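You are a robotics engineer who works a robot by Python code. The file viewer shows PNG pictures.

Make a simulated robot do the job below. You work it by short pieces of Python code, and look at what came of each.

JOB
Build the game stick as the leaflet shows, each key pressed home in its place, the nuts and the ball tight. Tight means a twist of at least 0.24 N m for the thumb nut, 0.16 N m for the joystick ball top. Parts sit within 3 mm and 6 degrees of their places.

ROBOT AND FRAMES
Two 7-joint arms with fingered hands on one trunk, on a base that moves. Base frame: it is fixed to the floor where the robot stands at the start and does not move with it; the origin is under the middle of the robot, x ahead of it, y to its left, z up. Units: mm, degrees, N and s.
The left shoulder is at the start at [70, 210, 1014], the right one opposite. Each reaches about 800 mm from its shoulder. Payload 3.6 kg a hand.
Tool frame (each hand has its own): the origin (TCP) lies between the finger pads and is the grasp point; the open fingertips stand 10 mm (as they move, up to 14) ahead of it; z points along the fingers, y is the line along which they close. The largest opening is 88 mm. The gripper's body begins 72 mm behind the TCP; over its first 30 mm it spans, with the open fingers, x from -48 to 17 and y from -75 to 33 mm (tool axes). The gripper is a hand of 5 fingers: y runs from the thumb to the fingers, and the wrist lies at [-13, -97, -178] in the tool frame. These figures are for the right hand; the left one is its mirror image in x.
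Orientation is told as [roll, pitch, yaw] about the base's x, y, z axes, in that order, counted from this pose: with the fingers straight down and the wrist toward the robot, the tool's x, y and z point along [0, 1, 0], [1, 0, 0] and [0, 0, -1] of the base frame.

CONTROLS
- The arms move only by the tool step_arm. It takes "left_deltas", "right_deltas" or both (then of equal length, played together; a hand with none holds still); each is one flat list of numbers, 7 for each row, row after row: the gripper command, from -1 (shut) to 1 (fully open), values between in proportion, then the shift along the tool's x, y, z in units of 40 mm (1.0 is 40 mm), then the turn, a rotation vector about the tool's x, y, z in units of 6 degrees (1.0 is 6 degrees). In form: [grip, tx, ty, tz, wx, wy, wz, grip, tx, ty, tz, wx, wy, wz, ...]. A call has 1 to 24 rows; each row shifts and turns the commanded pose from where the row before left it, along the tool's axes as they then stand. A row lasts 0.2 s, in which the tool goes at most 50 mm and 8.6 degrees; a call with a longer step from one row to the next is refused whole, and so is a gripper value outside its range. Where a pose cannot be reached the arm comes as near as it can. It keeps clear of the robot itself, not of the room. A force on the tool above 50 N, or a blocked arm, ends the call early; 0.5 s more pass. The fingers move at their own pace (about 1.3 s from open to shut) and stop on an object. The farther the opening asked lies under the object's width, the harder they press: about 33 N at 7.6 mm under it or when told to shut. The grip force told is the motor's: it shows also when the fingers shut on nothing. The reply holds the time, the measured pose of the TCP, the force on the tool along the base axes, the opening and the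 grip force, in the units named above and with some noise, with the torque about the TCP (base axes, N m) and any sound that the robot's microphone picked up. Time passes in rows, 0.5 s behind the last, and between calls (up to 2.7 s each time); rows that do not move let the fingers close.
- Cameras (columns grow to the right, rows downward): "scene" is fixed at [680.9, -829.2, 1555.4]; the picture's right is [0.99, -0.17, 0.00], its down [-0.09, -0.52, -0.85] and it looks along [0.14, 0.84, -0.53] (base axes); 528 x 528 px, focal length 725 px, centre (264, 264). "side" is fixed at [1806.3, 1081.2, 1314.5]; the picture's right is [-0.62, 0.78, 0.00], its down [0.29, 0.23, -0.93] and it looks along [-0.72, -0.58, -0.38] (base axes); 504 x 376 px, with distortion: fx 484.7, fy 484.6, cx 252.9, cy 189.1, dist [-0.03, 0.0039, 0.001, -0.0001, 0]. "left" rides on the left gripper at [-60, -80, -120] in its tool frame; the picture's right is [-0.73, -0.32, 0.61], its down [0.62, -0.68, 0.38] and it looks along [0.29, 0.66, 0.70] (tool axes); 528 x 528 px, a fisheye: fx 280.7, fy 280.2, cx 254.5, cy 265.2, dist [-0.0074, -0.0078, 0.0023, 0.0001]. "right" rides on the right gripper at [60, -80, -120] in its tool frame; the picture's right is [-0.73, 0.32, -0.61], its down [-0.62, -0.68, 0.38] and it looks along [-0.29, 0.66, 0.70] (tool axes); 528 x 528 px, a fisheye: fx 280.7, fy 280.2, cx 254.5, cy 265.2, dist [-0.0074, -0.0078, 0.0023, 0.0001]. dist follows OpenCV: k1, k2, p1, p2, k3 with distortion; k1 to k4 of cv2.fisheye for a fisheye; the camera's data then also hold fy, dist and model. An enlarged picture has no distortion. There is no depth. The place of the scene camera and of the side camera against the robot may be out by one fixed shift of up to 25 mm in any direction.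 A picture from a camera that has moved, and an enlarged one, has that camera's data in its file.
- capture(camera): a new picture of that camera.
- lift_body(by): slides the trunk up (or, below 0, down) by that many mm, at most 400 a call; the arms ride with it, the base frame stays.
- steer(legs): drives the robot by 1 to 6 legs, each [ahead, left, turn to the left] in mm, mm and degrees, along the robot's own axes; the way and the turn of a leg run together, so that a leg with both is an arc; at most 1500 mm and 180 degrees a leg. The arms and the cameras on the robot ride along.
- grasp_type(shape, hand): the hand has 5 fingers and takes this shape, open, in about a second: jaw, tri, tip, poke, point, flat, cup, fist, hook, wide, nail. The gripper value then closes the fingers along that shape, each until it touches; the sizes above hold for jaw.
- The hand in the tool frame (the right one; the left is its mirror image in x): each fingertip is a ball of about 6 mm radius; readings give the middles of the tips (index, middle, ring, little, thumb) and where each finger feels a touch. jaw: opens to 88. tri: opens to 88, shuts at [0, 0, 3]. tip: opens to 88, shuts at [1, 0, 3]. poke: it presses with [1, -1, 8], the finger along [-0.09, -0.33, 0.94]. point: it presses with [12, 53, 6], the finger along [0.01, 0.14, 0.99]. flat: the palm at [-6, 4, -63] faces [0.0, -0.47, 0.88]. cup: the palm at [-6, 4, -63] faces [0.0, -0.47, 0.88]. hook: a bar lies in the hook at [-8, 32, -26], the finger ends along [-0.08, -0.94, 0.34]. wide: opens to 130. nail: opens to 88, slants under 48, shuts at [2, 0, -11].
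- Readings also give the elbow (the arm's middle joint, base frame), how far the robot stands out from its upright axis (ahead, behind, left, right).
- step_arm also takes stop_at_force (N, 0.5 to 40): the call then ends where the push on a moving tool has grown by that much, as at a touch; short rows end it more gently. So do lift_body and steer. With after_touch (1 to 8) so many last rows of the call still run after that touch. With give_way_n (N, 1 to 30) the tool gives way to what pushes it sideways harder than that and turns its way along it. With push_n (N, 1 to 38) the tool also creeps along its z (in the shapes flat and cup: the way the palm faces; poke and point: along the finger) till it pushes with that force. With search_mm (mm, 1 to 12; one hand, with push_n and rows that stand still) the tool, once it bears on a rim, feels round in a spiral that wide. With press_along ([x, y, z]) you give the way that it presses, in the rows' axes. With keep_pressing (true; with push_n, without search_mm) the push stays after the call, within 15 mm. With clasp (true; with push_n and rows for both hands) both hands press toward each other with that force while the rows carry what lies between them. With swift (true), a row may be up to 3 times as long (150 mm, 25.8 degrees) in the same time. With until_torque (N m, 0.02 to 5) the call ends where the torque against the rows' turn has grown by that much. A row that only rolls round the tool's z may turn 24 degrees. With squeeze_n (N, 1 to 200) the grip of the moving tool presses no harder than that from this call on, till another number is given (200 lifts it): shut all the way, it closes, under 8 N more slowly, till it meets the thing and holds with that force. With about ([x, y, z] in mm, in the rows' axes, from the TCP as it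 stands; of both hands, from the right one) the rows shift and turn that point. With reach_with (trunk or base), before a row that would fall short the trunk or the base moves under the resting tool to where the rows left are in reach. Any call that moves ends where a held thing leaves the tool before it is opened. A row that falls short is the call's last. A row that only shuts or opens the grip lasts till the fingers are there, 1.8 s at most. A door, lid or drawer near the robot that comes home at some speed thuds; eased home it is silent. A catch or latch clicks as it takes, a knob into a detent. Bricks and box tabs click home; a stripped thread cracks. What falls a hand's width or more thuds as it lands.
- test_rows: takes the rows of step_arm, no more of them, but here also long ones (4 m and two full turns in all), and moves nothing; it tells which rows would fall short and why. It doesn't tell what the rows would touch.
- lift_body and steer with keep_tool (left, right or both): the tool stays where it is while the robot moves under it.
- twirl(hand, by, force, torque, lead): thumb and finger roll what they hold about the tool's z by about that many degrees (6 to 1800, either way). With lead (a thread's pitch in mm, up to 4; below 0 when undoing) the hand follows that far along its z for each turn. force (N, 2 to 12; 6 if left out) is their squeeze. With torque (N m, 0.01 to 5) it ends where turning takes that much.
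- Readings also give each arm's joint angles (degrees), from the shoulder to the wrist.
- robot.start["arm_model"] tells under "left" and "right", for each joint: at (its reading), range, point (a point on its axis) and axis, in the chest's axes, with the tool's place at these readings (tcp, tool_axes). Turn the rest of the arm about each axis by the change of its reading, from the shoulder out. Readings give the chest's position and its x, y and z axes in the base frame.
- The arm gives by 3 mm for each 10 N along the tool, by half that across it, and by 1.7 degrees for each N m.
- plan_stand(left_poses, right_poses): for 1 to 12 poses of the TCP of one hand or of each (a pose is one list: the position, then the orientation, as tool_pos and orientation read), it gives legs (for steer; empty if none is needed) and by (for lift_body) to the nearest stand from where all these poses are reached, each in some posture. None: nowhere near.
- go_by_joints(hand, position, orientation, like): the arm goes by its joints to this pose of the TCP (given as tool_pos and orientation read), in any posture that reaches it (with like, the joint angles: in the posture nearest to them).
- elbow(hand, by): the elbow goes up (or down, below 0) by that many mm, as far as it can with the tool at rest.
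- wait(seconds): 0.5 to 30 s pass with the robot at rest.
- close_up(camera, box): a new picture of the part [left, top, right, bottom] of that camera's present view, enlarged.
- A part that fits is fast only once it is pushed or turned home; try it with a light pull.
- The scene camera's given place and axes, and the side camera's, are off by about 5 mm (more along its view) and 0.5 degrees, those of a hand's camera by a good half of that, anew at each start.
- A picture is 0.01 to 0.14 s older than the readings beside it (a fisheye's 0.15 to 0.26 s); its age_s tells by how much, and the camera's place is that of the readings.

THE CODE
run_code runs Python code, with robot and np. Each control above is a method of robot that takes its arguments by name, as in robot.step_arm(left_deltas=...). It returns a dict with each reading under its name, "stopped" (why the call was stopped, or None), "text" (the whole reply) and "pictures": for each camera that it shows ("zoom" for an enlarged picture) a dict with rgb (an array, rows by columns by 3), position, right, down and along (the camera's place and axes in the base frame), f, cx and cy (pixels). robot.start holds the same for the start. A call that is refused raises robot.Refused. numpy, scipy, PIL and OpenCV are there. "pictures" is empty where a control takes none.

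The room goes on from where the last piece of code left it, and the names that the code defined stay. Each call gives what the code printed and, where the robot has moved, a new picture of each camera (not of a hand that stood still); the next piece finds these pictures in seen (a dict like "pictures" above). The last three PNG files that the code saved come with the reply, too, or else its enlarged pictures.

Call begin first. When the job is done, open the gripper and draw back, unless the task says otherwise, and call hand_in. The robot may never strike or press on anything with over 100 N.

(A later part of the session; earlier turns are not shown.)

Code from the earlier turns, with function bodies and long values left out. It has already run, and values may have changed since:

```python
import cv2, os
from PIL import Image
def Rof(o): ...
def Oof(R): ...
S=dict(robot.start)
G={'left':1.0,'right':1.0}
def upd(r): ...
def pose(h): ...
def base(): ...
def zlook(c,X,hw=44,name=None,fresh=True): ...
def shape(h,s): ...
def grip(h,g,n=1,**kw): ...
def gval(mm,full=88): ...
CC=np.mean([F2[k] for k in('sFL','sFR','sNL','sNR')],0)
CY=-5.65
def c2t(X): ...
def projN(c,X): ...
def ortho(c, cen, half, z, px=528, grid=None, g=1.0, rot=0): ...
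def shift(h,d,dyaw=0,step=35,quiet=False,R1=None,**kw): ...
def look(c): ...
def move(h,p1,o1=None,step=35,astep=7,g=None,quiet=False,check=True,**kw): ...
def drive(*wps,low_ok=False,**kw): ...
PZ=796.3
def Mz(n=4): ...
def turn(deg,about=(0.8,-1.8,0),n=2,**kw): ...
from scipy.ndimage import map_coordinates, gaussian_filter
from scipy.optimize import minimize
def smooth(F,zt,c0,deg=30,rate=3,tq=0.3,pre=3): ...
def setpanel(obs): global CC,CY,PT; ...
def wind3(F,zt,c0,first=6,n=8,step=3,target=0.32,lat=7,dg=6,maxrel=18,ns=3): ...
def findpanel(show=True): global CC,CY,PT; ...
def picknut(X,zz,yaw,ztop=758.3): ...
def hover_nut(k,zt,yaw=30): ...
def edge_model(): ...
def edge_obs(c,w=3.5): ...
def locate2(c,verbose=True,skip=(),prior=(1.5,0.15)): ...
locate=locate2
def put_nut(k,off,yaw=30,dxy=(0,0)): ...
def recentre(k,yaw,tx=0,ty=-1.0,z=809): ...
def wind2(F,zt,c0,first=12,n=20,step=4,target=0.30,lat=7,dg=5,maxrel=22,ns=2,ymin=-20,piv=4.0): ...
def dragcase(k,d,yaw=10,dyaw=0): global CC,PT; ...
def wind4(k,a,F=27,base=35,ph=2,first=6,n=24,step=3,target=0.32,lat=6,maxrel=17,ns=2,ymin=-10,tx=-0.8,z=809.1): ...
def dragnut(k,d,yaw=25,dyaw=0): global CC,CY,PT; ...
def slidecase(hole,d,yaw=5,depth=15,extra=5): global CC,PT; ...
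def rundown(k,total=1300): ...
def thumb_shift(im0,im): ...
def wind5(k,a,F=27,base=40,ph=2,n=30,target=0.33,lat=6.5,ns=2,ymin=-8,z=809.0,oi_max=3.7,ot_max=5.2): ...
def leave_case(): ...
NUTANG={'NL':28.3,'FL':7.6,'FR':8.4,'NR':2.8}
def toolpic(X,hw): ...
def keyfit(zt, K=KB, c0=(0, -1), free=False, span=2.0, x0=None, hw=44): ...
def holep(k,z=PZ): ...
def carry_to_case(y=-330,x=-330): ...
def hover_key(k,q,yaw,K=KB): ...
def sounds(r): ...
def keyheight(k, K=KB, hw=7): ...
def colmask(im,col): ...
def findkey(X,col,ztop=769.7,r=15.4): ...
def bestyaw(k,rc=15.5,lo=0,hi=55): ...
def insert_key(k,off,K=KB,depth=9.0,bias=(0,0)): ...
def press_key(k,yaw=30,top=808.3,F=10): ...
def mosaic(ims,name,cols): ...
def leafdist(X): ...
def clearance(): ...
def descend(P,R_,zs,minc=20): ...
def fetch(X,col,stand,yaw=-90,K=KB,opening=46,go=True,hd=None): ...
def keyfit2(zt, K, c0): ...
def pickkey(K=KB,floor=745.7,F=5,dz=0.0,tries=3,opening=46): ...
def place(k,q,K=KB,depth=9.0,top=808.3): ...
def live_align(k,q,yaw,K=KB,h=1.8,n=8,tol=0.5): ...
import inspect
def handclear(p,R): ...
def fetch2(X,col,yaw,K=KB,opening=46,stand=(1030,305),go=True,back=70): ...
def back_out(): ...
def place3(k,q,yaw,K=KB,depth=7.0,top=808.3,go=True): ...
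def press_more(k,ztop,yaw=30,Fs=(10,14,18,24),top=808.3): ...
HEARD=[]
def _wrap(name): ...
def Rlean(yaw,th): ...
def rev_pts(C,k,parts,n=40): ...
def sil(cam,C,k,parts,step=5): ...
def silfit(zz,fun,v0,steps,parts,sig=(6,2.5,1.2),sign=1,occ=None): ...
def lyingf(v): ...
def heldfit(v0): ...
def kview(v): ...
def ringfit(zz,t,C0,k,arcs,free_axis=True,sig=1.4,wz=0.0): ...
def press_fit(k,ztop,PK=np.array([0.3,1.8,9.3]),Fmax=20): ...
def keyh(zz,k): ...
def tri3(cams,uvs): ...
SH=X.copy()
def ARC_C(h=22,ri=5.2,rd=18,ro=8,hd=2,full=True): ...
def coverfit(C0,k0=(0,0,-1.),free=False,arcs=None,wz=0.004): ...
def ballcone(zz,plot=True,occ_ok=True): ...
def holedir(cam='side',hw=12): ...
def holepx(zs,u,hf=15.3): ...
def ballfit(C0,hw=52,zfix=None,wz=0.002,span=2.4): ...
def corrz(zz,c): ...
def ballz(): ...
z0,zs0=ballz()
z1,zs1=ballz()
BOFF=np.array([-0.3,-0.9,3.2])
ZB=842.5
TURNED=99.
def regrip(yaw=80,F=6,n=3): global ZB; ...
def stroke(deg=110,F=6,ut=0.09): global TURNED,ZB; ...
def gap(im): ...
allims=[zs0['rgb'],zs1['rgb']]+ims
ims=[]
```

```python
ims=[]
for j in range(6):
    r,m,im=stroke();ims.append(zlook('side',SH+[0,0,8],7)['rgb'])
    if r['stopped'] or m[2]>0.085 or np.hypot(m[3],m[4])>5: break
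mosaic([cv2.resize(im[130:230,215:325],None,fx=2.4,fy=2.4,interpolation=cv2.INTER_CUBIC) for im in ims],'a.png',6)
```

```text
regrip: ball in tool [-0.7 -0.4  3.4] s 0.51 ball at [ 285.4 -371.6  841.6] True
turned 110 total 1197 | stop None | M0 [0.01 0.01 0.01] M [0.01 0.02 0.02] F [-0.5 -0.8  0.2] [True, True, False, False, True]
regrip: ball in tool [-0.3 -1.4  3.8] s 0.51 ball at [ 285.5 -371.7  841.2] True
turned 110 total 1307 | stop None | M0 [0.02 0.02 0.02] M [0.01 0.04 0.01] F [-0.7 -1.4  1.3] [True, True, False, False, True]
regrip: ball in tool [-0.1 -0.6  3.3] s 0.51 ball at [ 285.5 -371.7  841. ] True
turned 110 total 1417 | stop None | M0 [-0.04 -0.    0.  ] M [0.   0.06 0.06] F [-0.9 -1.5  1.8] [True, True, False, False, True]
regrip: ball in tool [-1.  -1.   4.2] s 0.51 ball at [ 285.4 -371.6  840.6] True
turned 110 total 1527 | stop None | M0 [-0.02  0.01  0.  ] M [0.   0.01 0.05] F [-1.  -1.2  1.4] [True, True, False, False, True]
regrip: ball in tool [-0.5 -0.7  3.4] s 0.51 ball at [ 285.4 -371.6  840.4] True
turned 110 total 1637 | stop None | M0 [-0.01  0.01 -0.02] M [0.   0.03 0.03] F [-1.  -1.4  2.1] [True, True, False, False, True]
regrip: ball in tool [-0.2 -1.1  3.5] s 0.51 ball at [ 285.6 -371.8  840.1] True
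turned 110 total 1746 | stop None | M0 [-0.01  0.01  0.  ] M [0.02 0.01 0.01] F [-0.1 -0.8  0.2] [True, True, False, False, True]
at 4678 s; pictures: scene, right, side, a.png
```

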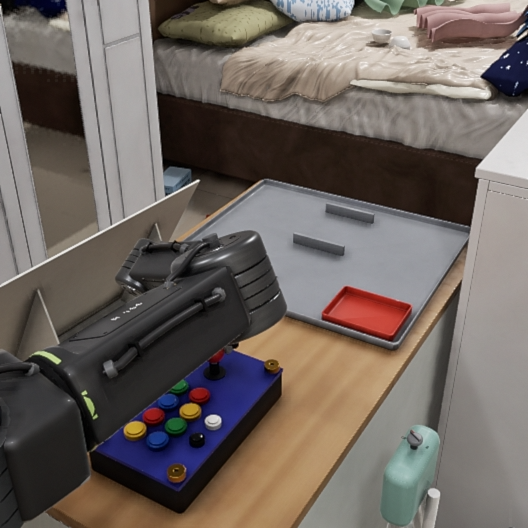

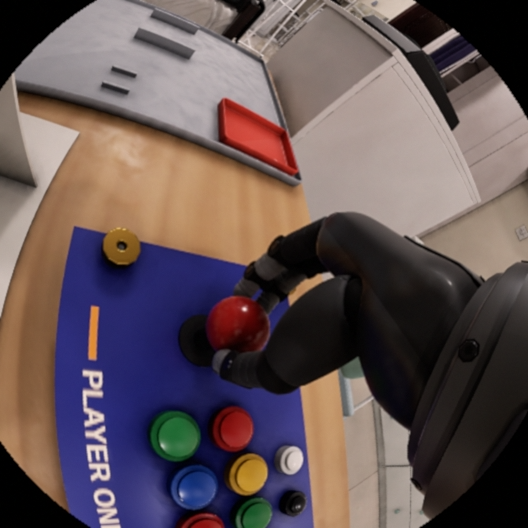

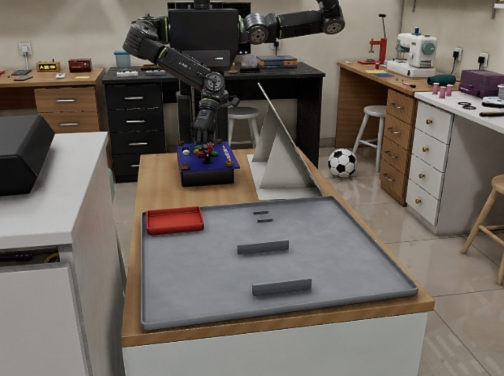

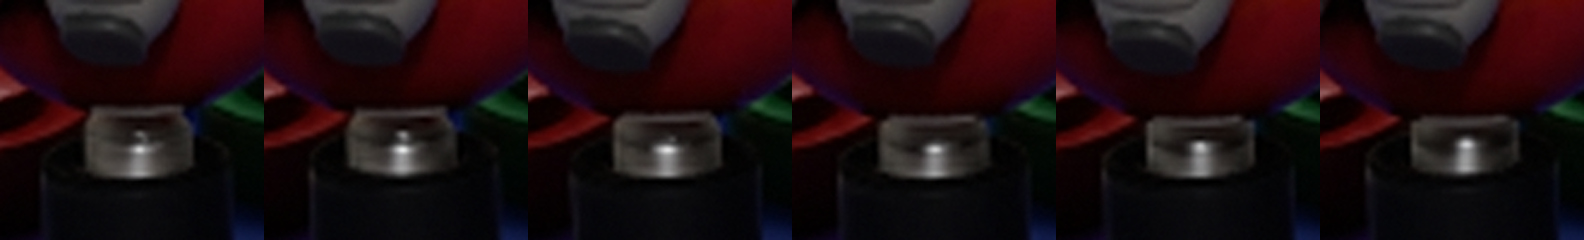

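```python
ZB=838.9;ims=[]
for j in range(6):
    r,m,im=stroke();ims.append(zlook('side',SH+[0,0,8],7)['rgb'])
    if r['stopped'] or m[2]>0.085 or np.hypot(m[3],m[4])>5: break
mosaic([cv2.resize(im[130:230,215:325],None,fx=2.4,fy=2.4,interpolation=cv2.INTER_CUBIC) for im in ims],'a.png',6)
```

```text
regrip: ball in tool [-0.2 -0.9  2.8] s 0.52 ball at [ 285.5 -371.7  839.7] True
turned 86 total 1832 | stop stopped in row 17 (right hand): the torque grew by the amount asked; t | M0 [-0.01 -0.01  0.  ] M [-0.02  0.02  0.1 ] F [-0.4 -1.3  0.2] [True, True, False, False, True]
at 4693 s; pictures: scene, right, side, a.png
```

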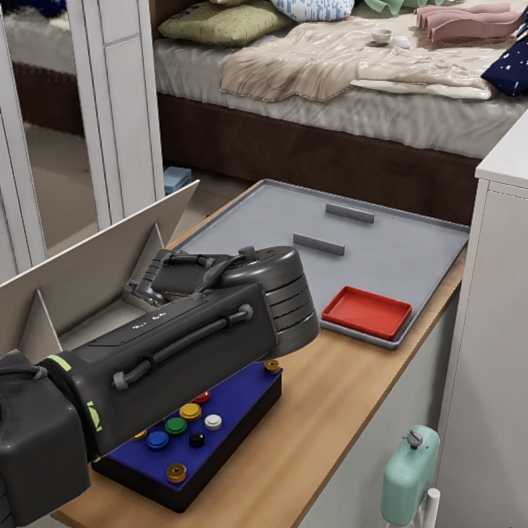

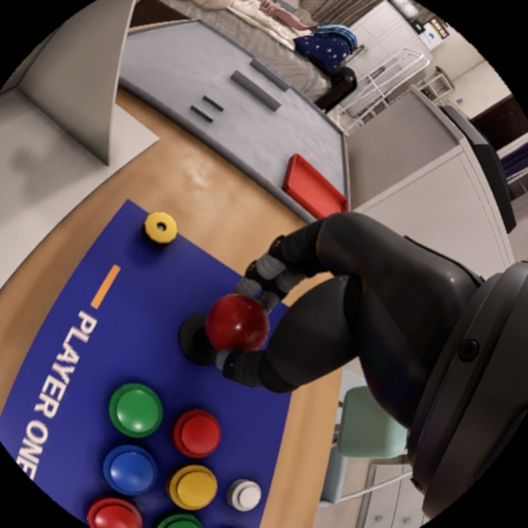

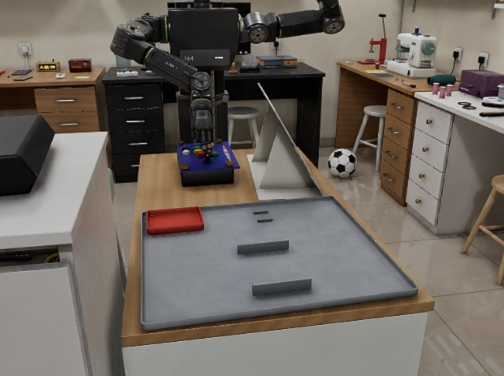

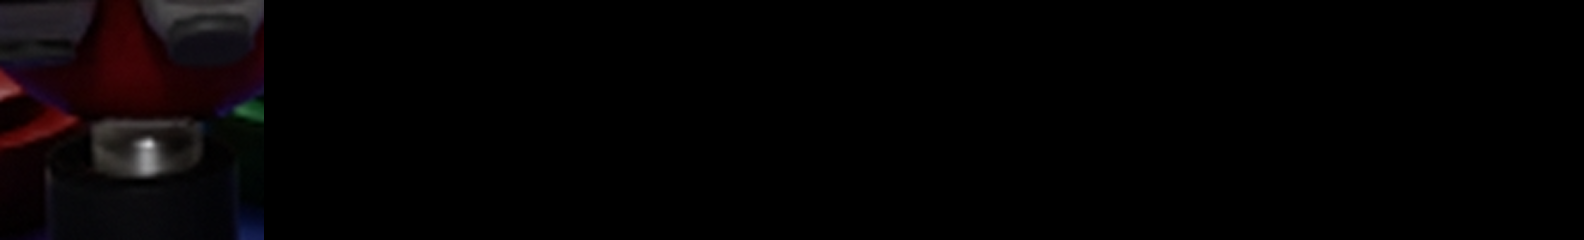

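```python
C2,im=regrip(70,8)
grip('right',-1,squeeze_n=16);grip('right',-1,n=4)
m0=Mz(6);print('start M',m0[:3].round(3),'F',m0[3:].round(1),S['right_touch'])
AB=[float(C2[0]),float(C2[1]),0.]
for i in range(9):
    turn(5,about=AB,n=2);m=Mz(4);print('yaw %.1f'%Oof(pose('right')[1])[2],'Mz %.3f'%m[2],'F',m[3:].round(1),S['right_touch'][0],S['right_touch'][1],S['right_touch'][4])
    if m[2]>0.2 or np.hypot(m[3],m[4])>4.5: break
C,_,s,im2,_=ballfit(C2);print(C.round(1),s);mosaic([im,im2],'a.png',2)
```

```text
regrip: ball in tool [-0.2 -0.6  3.1] s 0.51 ball at [ 285.4 -371.7  839.3] True
start M [ 0.01 -0.02 -0.01] F [0.4 0.9 0.5] [[6.5, 15.4, 4.0], [-5.8, 14.3, 4.0], None, None, [-0.4, -16.7, 2.6]]
yaw 65.5 Mz 0.122 F [-0.   0.7  0.1] [6.4, 16.2, 4.2] [-4.8, 15.6, 3.8] [-0.4, -17.4, 2.8]
yaw 60.5 Mz 0.188 F [ 1.1  0.  -0.1] [6.0, 16.5, 4.6] [-5.1, 15.1, 3.9] [0.6, -17.2, 3.4]
yaw 55.7 Mz 0.237 F [ 1.1 -0.4 -0.1] [5.5, 16.3, 4.4] [-6.7, 14.9, 3.8] [0.5, -16.4, 3.0]
[ 0.2 -1.6  2.8] 0.4464872487005771
at 4714 s; pictures: scene, right, side, a.png
```

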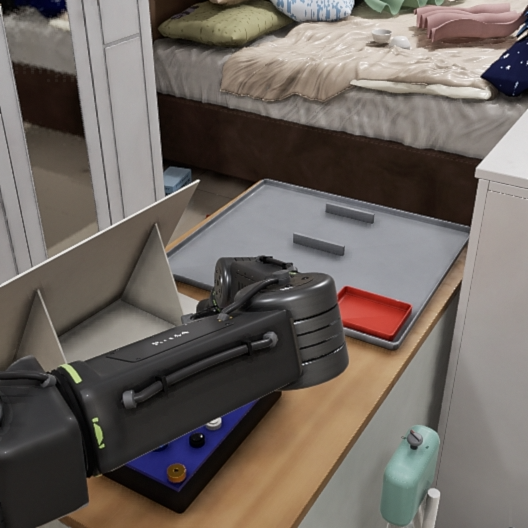

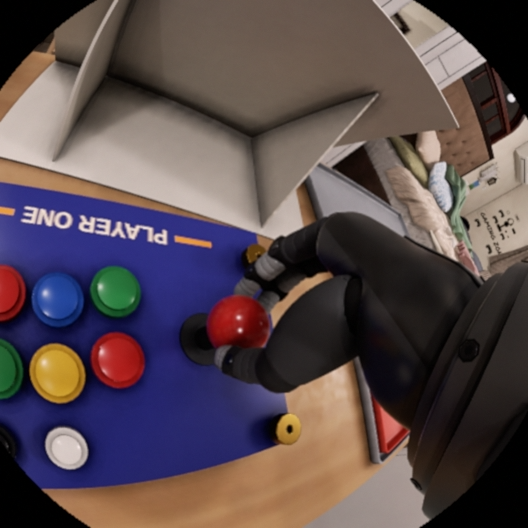

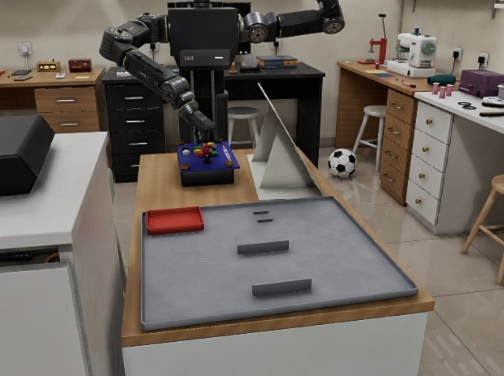

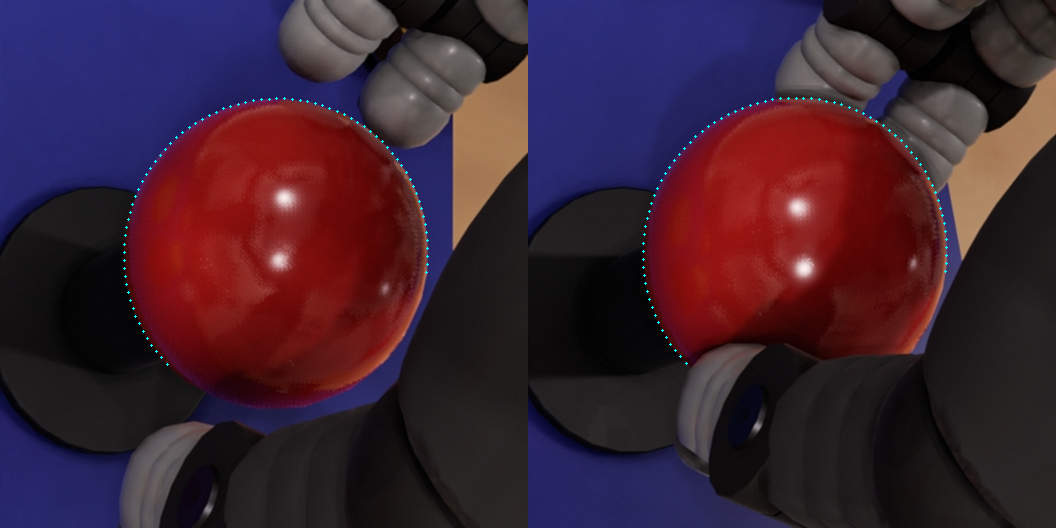

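```python
m=Mz(8);print('Mz %.3f'%m[2],'F',m[3:].round(1))
turn(-5,about=AB,n=2);m=Mz(4);print('eased Mz %.3f'%m[2])
grip('right',gval(48));shift('right',[0,0,45],quiet=True,step=10,stop_at_force=4)
move('right',[270,-420,930],[0,0,30],quiet=True)
c=locate(look('right'));print(HEARD)
za=zlook('right',c2t([0,0,800]),130);zs=zlook('side',c2t([20,0,815]),28);zb=zlook('side',SH+[0,0,8],8)
mosaic([za['rgb'],zs['rgb'],zb['rgb']],'a.png',3)
```

```text
Mz 0.240 F [ 1.  -0.6 -0.1]
eased Mz 0.083
locate2 [-0.01  0.4  -0.56  0.   -0.01 -0.03] 66 {np.str_('y1'): 21, np.str_('y0'): 45}
[('step_arm', None, 'heard: snap')]
at 4727 s; pictures: scene, right, side, a.png
```

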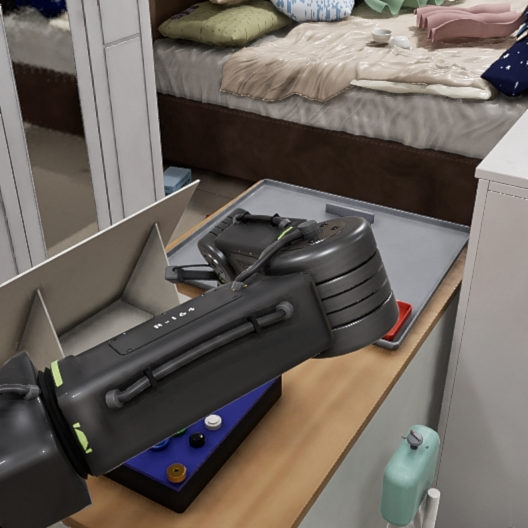

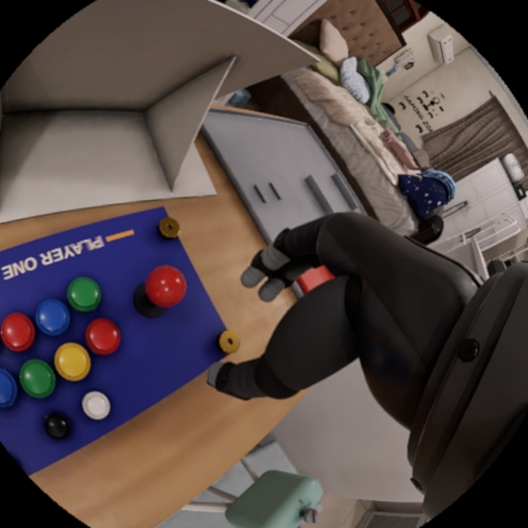

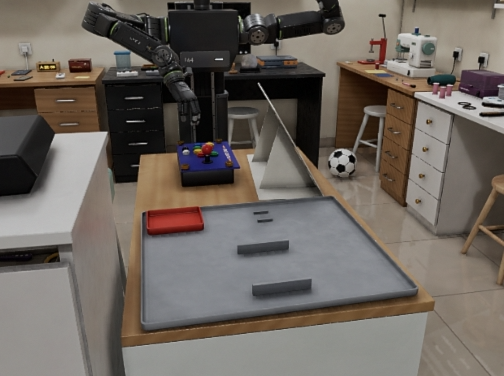

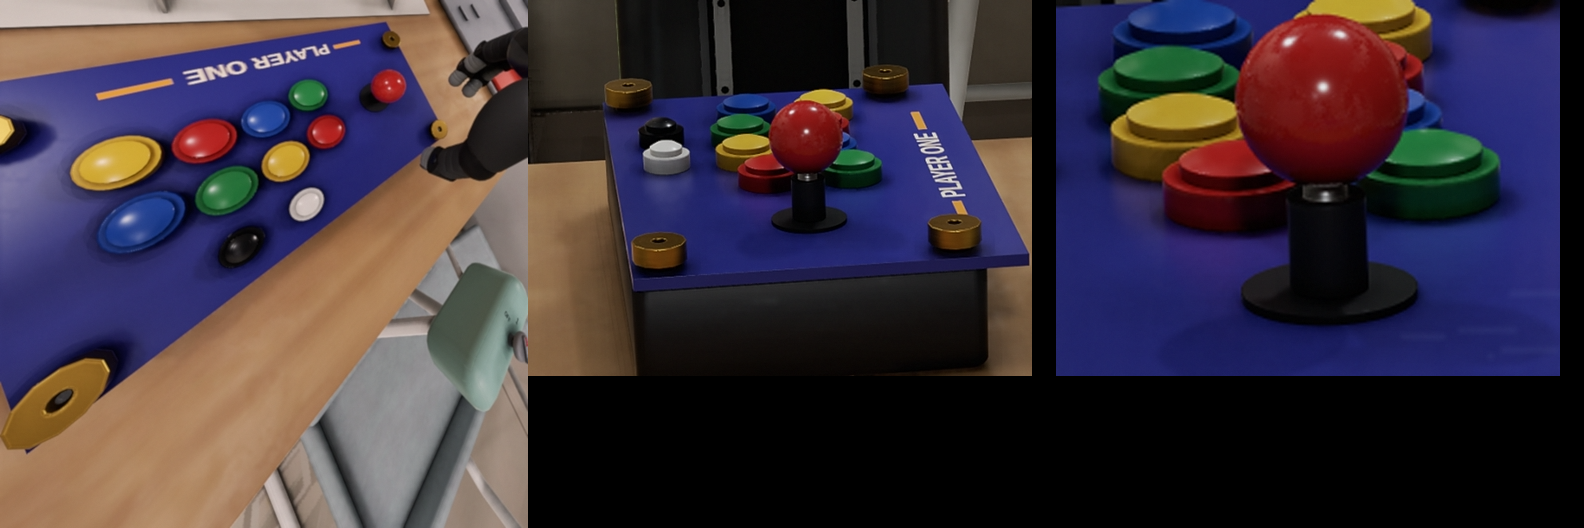

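```python
move('right',[300,-400,960],[0,0,10],quiet=True)
c=locate(look('right'));im=ortho(c,CC[:2],160,806,px=700)
mosaic([cv2.rotate(im,cv2.ROTATE_180),cv2.resize(globals()['z12']['rgb'],(700,700))],'a.png',2)
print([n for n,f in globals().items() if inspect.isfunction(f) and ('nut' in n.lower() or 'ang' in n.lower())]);print(NUTANG)
```

```text
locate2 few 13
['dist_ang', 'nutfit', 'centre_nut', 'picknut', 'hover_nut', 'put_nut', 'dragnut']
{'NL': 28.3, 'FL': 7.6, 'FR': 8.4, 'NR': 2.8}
at 4729 s; pictures: scene, right, side, a.png
```

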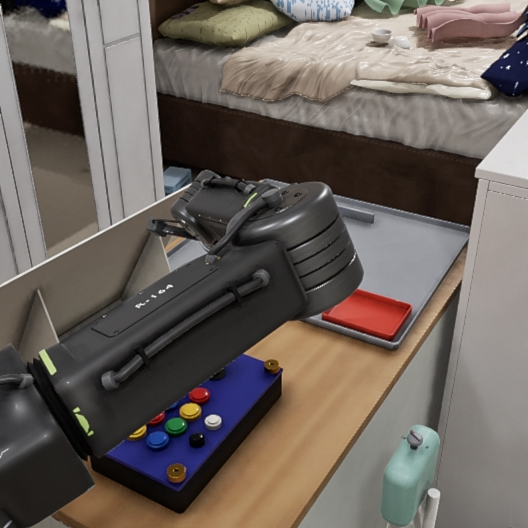

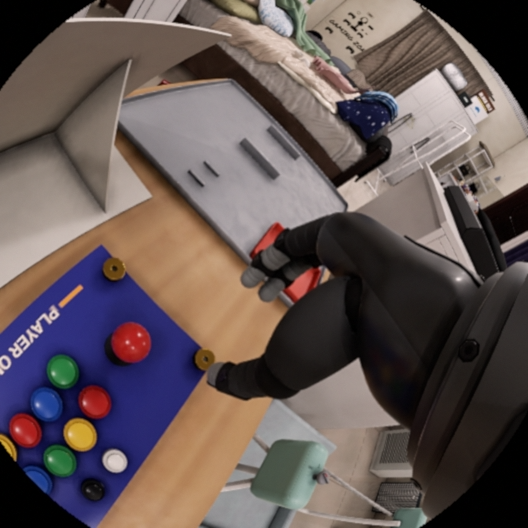

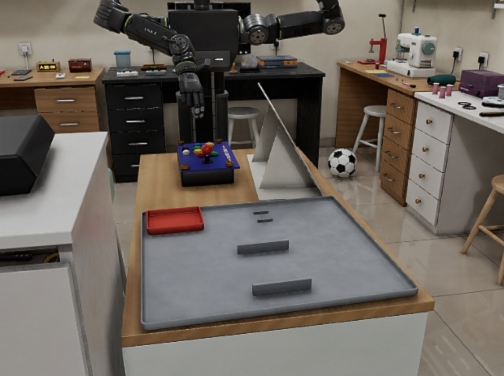

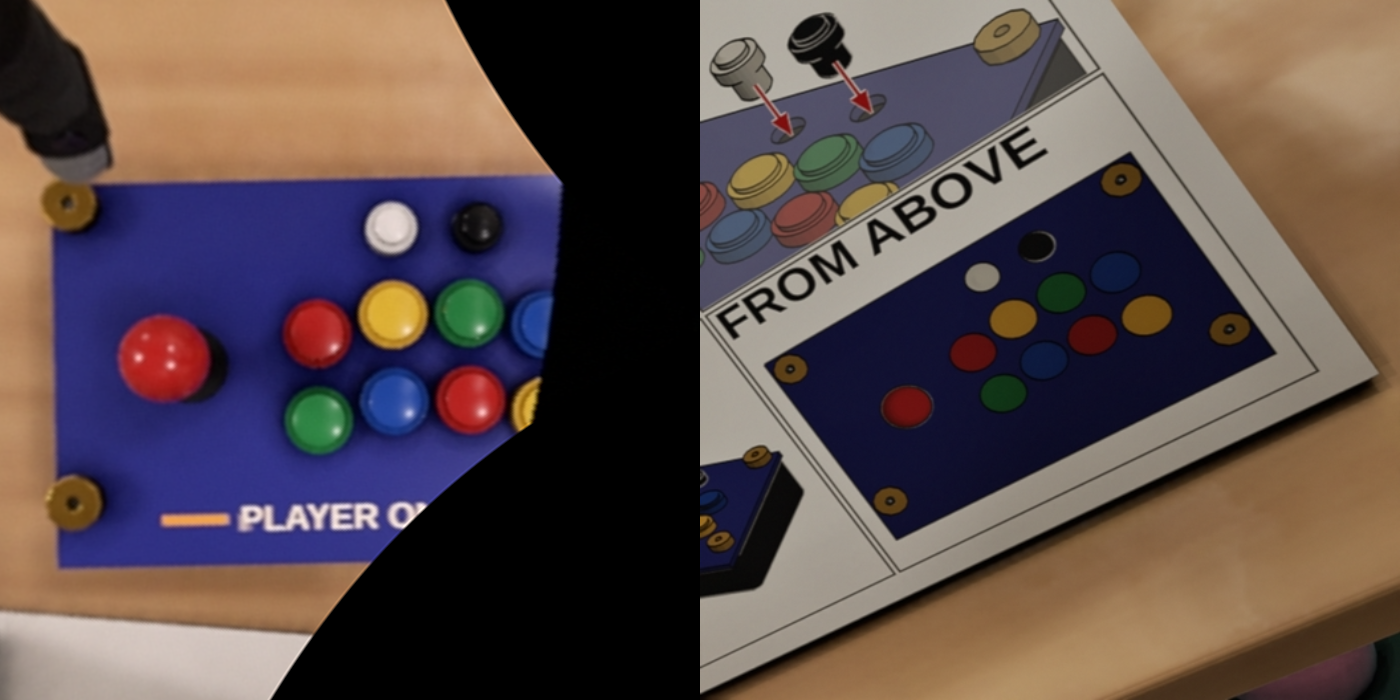

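```python
def nutangle(k):
    X=holep(k,PZ+10)
    c=look('right');zz=zlook('right',X,40);g=np.log(zz['rgb'].astype(float)+12)
    gx=gaussian_filter(g,(1.3,1.3,0),order=(0,1,0));gy=gaussian_filter(g,(1.3,1.3,0),order=(1,0,0))
    def pts(q):
        a=np.radians(q[3]+30*np.arange(12));n=np.c_[np.cos(a),np.sin(a)];t=np.c_[-n[:,1],n[:,0]]
        P=np.vstack([q[:2]+n*q[2]+t*u for u in np.linspace(-2.8,2.8,9)]);T_=np.vstack([t]*9);P3=np.c_[P,np.full(len(P),X[2])];u=projN(zz,P3);w=projN(zz,P3+0.1*np.c_[T_,0*T_[:,0]])-u;w/=np.linalg.norm(w,axis=1)[:,None];return u,np.c_[w[:,1],-w[:,0]]
    def sc(q):
        u,n=pts(q);d=0
        for ch in range(3): d=d+(map_coordinates(gx[...,ch],u.T[::-1],order=1)*n[:,0]+map_coordinates(gy[...,ch],u.T[::-1],order=1)*n[:,1])**2
        return -np.mean(np.sqrt(np.sqrt(d)+1e-4))+0.02*(q[2]-12)**2
    st_=sorted([(sc(np.array(v)),v) for v in [(X[0]+dx,X[1]+dy,12,ph) for dx in np.arange(-3.5,3.6,.5) for dy in np.arange(-3,3.1,.5) for ph in(0,10,20)]])[:5]
    b=min([minimize(sc,np.array(v),method='Nelder-Mead',options=dict(initial_simplex=np.array(v)+np.r_[np.zeros((1,4)),np.diag([.4,.4,.2,5])],xatol=.02,fatol=1e-5)) for s,v in st_],key=lambda r:r.fun)
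    im=zz['rgb'].copy()
    for u in pts(b.x)[0]: cv2.circle(im,(int(round(u[0])),int(round(u[1]))),1,(0,255,255),-1)
    print(k,'now %.1f'%((b.x[3]-CY)%30),'was',NUTANG[k],'score %.2f'%-b.fun,(b.x[:2]-X[:2]).round(1));return im
ims=[]
for k in('FR','NR','NL','FL'):
    X=holep(k,885);move('right',X+[0,-6,0],[0,0,25],quiet=True);move('right',holep(k,845)+[8,-4,0],[0,0,25],quiet=True,stop_at_force=4);ims.append(nutangle(k));move('right',X,[0,0,25],quiet=True)
mosaic(ims,'a.png',2)
```

```text
FR now 9.0 was 8.4 score 0.56 [ 1.7 -2.1]
NR now 2.9 was 2.8 score 0.57 [ 3.  -0.8]
NL now 28.8 was 28.3 score 0.60 [ 2.5 -0.4]
FL now 9.1 was 7.6 score 0.59 [ 1.6 -2.3]
at 4750 s; pictures: scene, right, side, a.png
```

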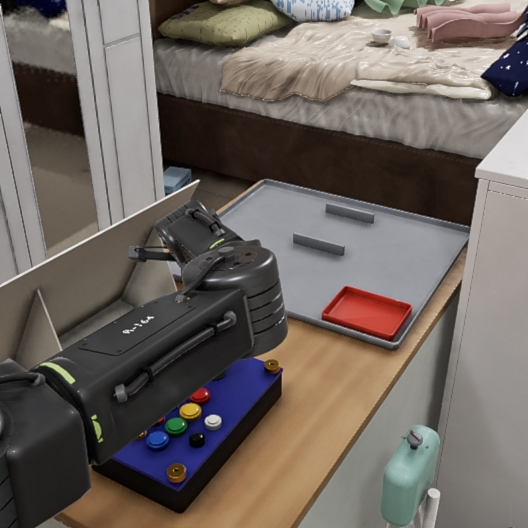

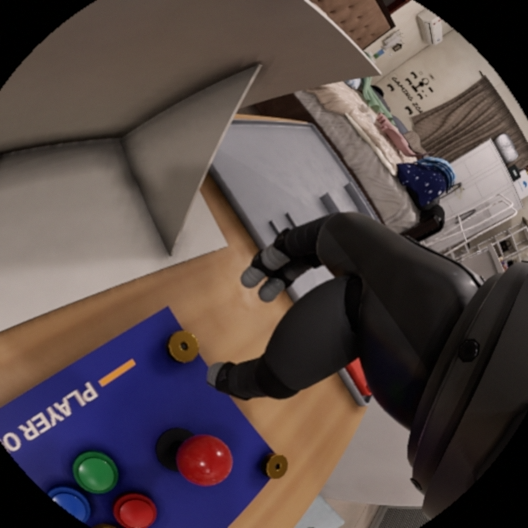

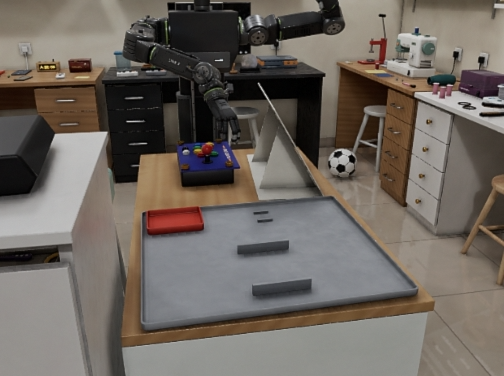

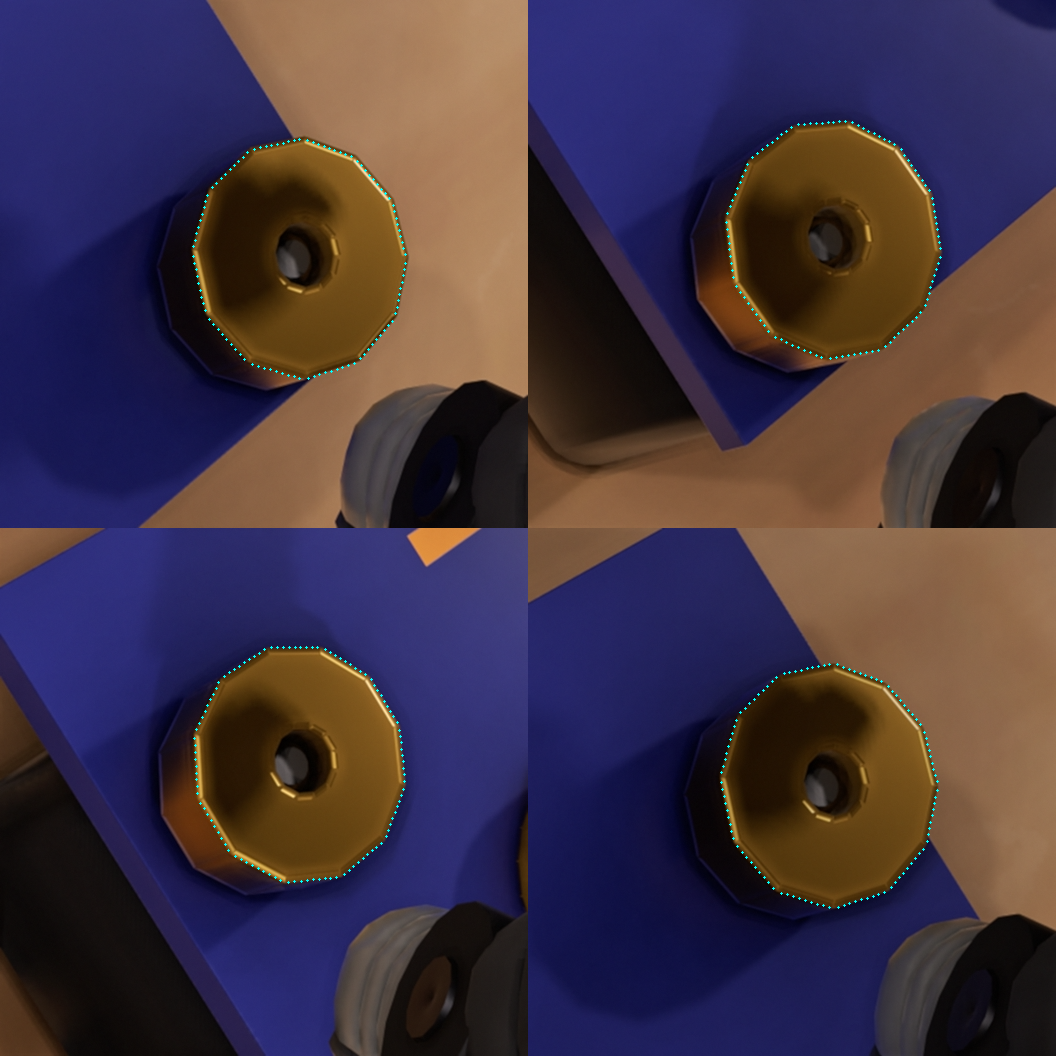

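```python
move('right',[260,-420,940],[0,0,15],quiet=True)
leave_case();shape('right','jaw');grip('right',1);grip('left',1)
b,a=base();drive(('m',-470,b[1]))
sc_now=robot.capture(camera='scene')['pictures']['scene']['rgb'];sd_now=robot.capture(camera='side')['pictures']['side']['rgb']
P0_=robot.start['pictures'];pad=lambda im:np.pad(im,((0,528-im.shape[0]),(0,528-im.shape[1]),(0,0)))
mosaic([P0_['scene']['rgb'],sc_now,cv2.addWeighted(P0_['scene']['rgb'],.5,sc_now,.5,0),pad(P0_['side']['rgb']),pad(sd_now),pad(cv2.addWeighted(P0_['side']['rgb'],.5,sd_now,.5,0))],'a.png',3)
zf=zlook('scene',c2t([0,0,800]),115);Image.fromarray(zf['rgb']).save('b.png');print(HEARD,S['right_finger_gap'],S['left_finger_gap'])
```

```text
right pos [ 151.9 -520.1 1086.2] ori [ 0.3  0.2 -0.2] F [-0.3  0.2  0. ] M [ 0.01  0.06 -0.03] gap 48.7 gf 0.0 
[131.8, 57.2, -114.3, 126.2, 80.0, -72.2, 70.4]
jaw [[6.0, 49.0, 2.8], [-9.1, 49.5, 3.9], [-23.0, 42.5, 0.9], [-37.0, 39.4, -12.2], [0.5, -50.8, 0.9]] 81.3
base [-475. -327.] heading -0.1 chest z 1151.0 stop None
[('step_arm', None, 'heard: snap')] 81.6 85.6
at 4762 s; pictures: scene, right, left, side, a.png, b.png
```

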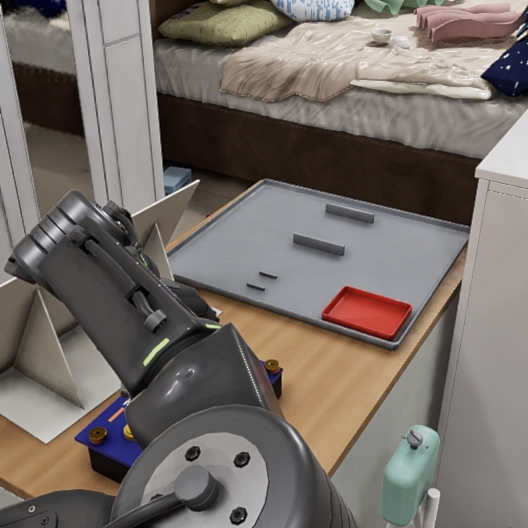

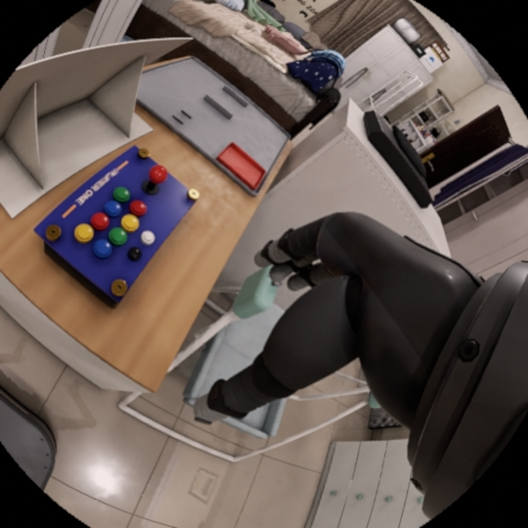

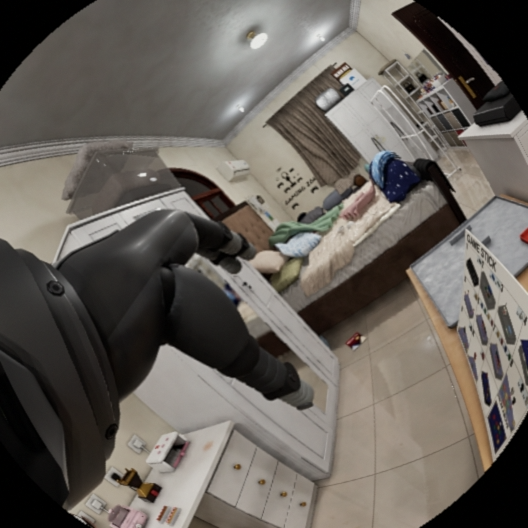

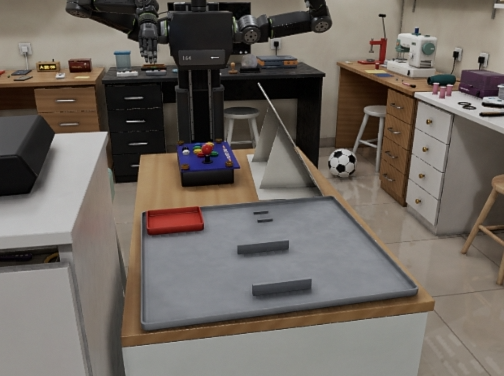

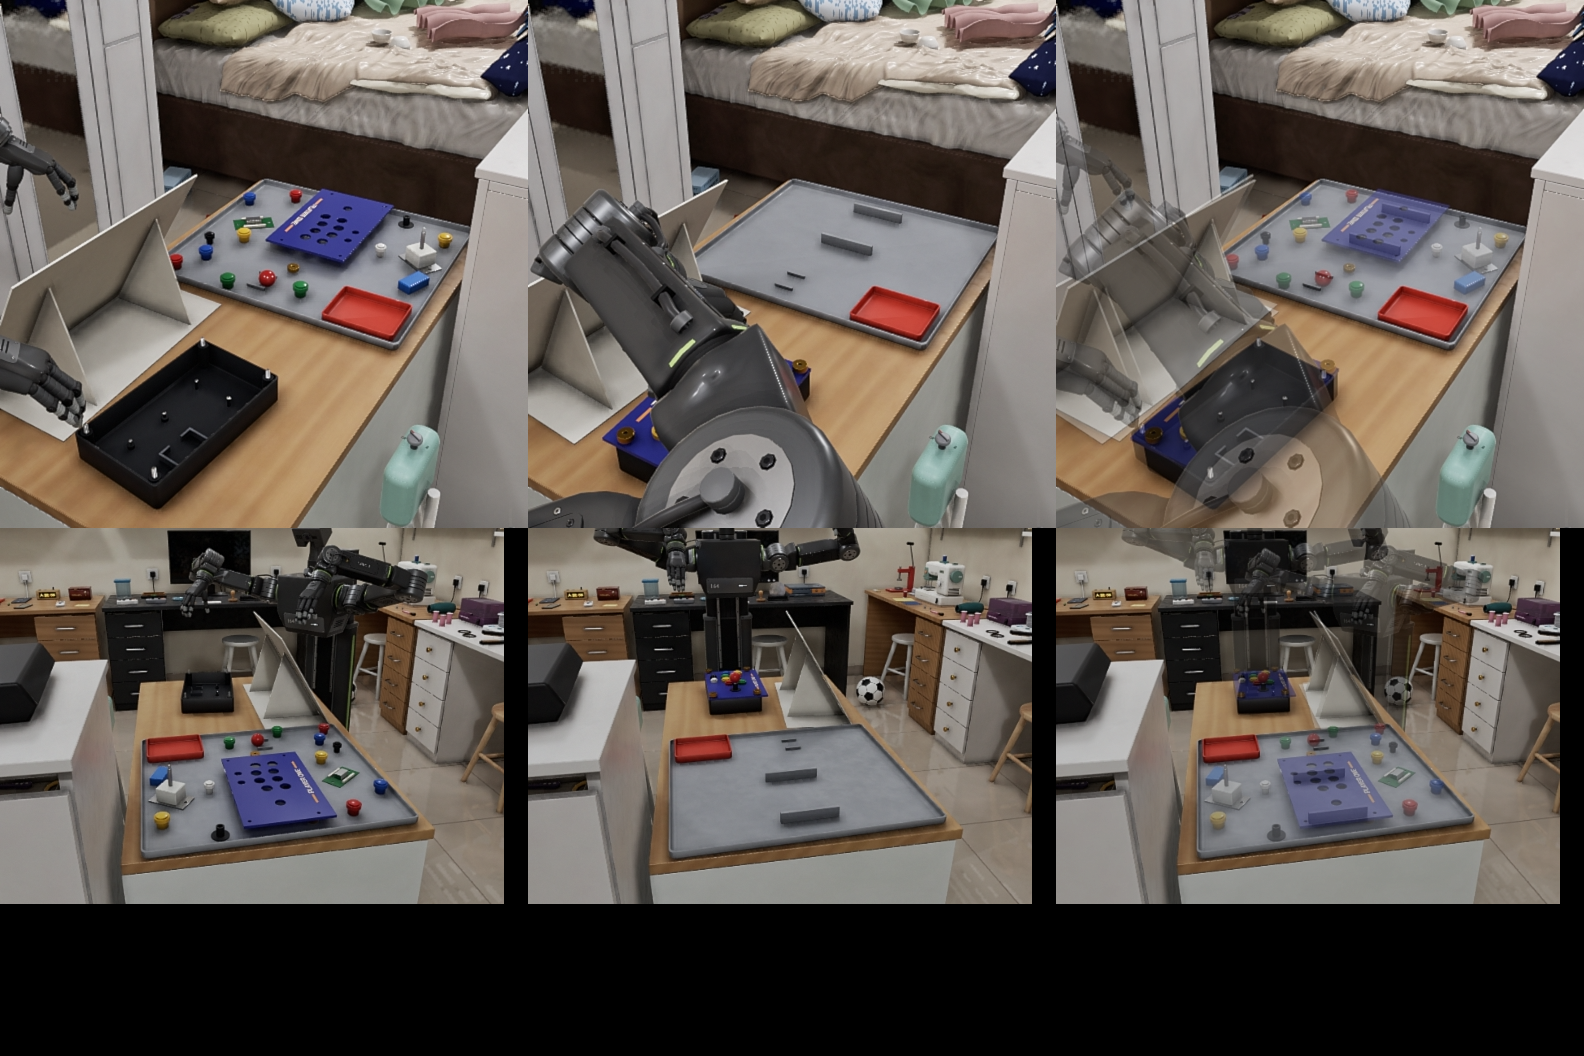

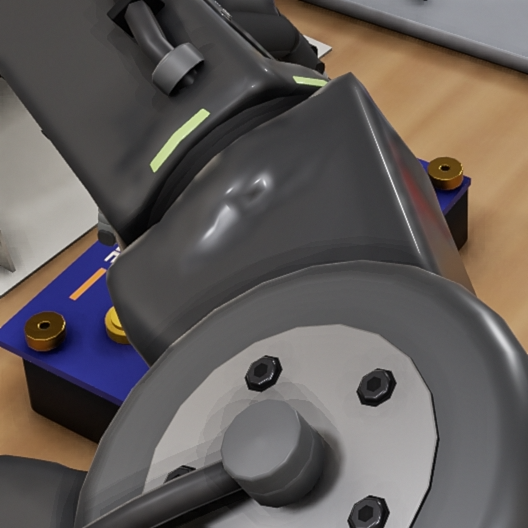

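```python
drive(('m',-465,-80))
zf=zlook('scene',c2t([0,0,800]),115);zs=zlook('side',c2t([20,0,815]),34);mosaic([zf['rgb'],zs['rgb']],'a.png',2);print(pose('right')[0].round(),pose('left')[0].round(),S['text'].split('\n')[-1])
```

```text
base [-462.  -81.] heading -0.3 chest z 1151.6 stop None
[   8. -270. 1086.] [   8.  289. 1290.] stops so far: 4, the hardest at 60 N
at 4768 s; pictures: scene, right, left, side, a.png
```

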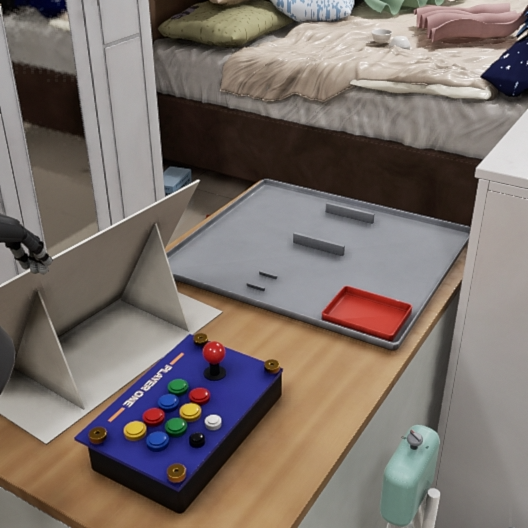

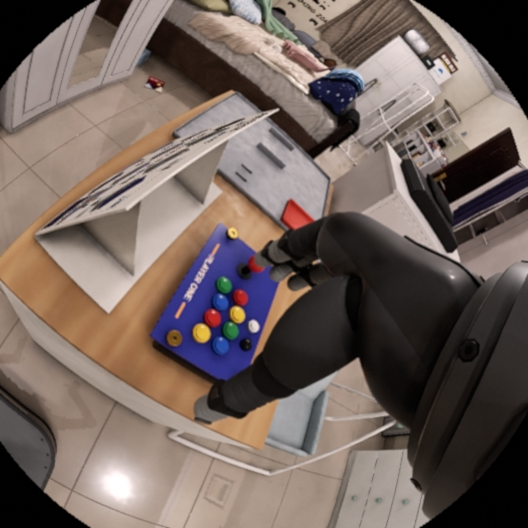

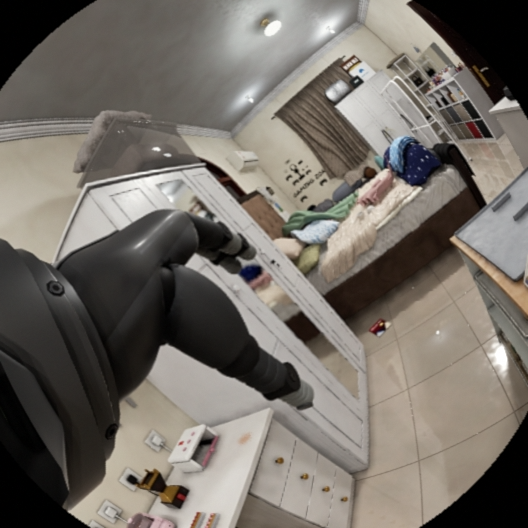

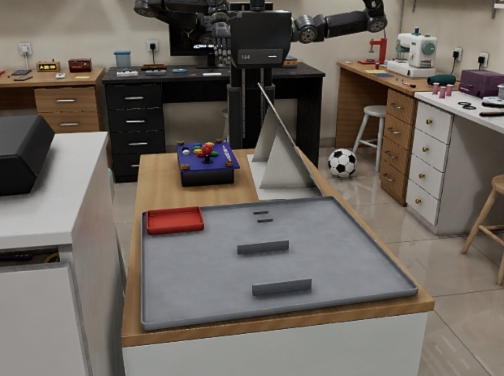

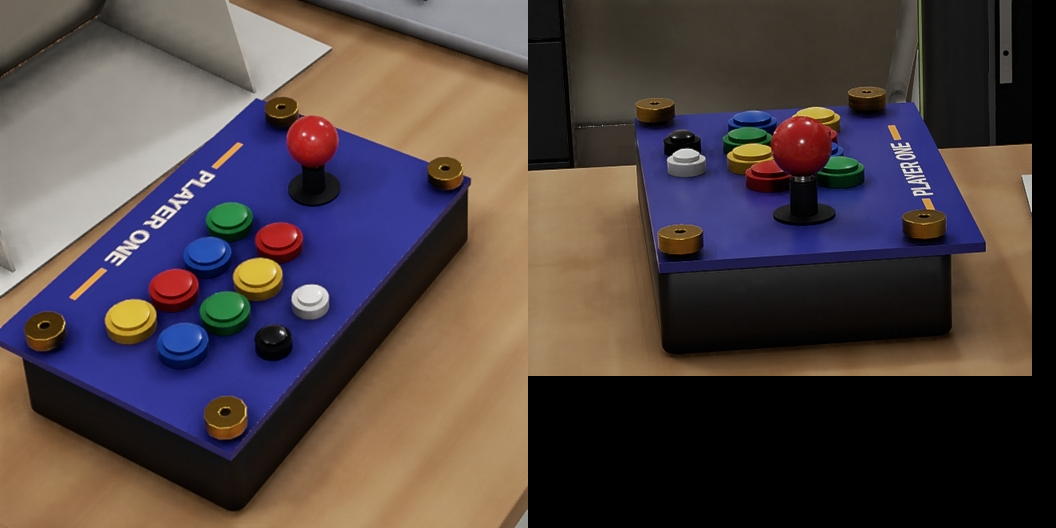

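Request:
hand_in()

```text
Handed in.
```

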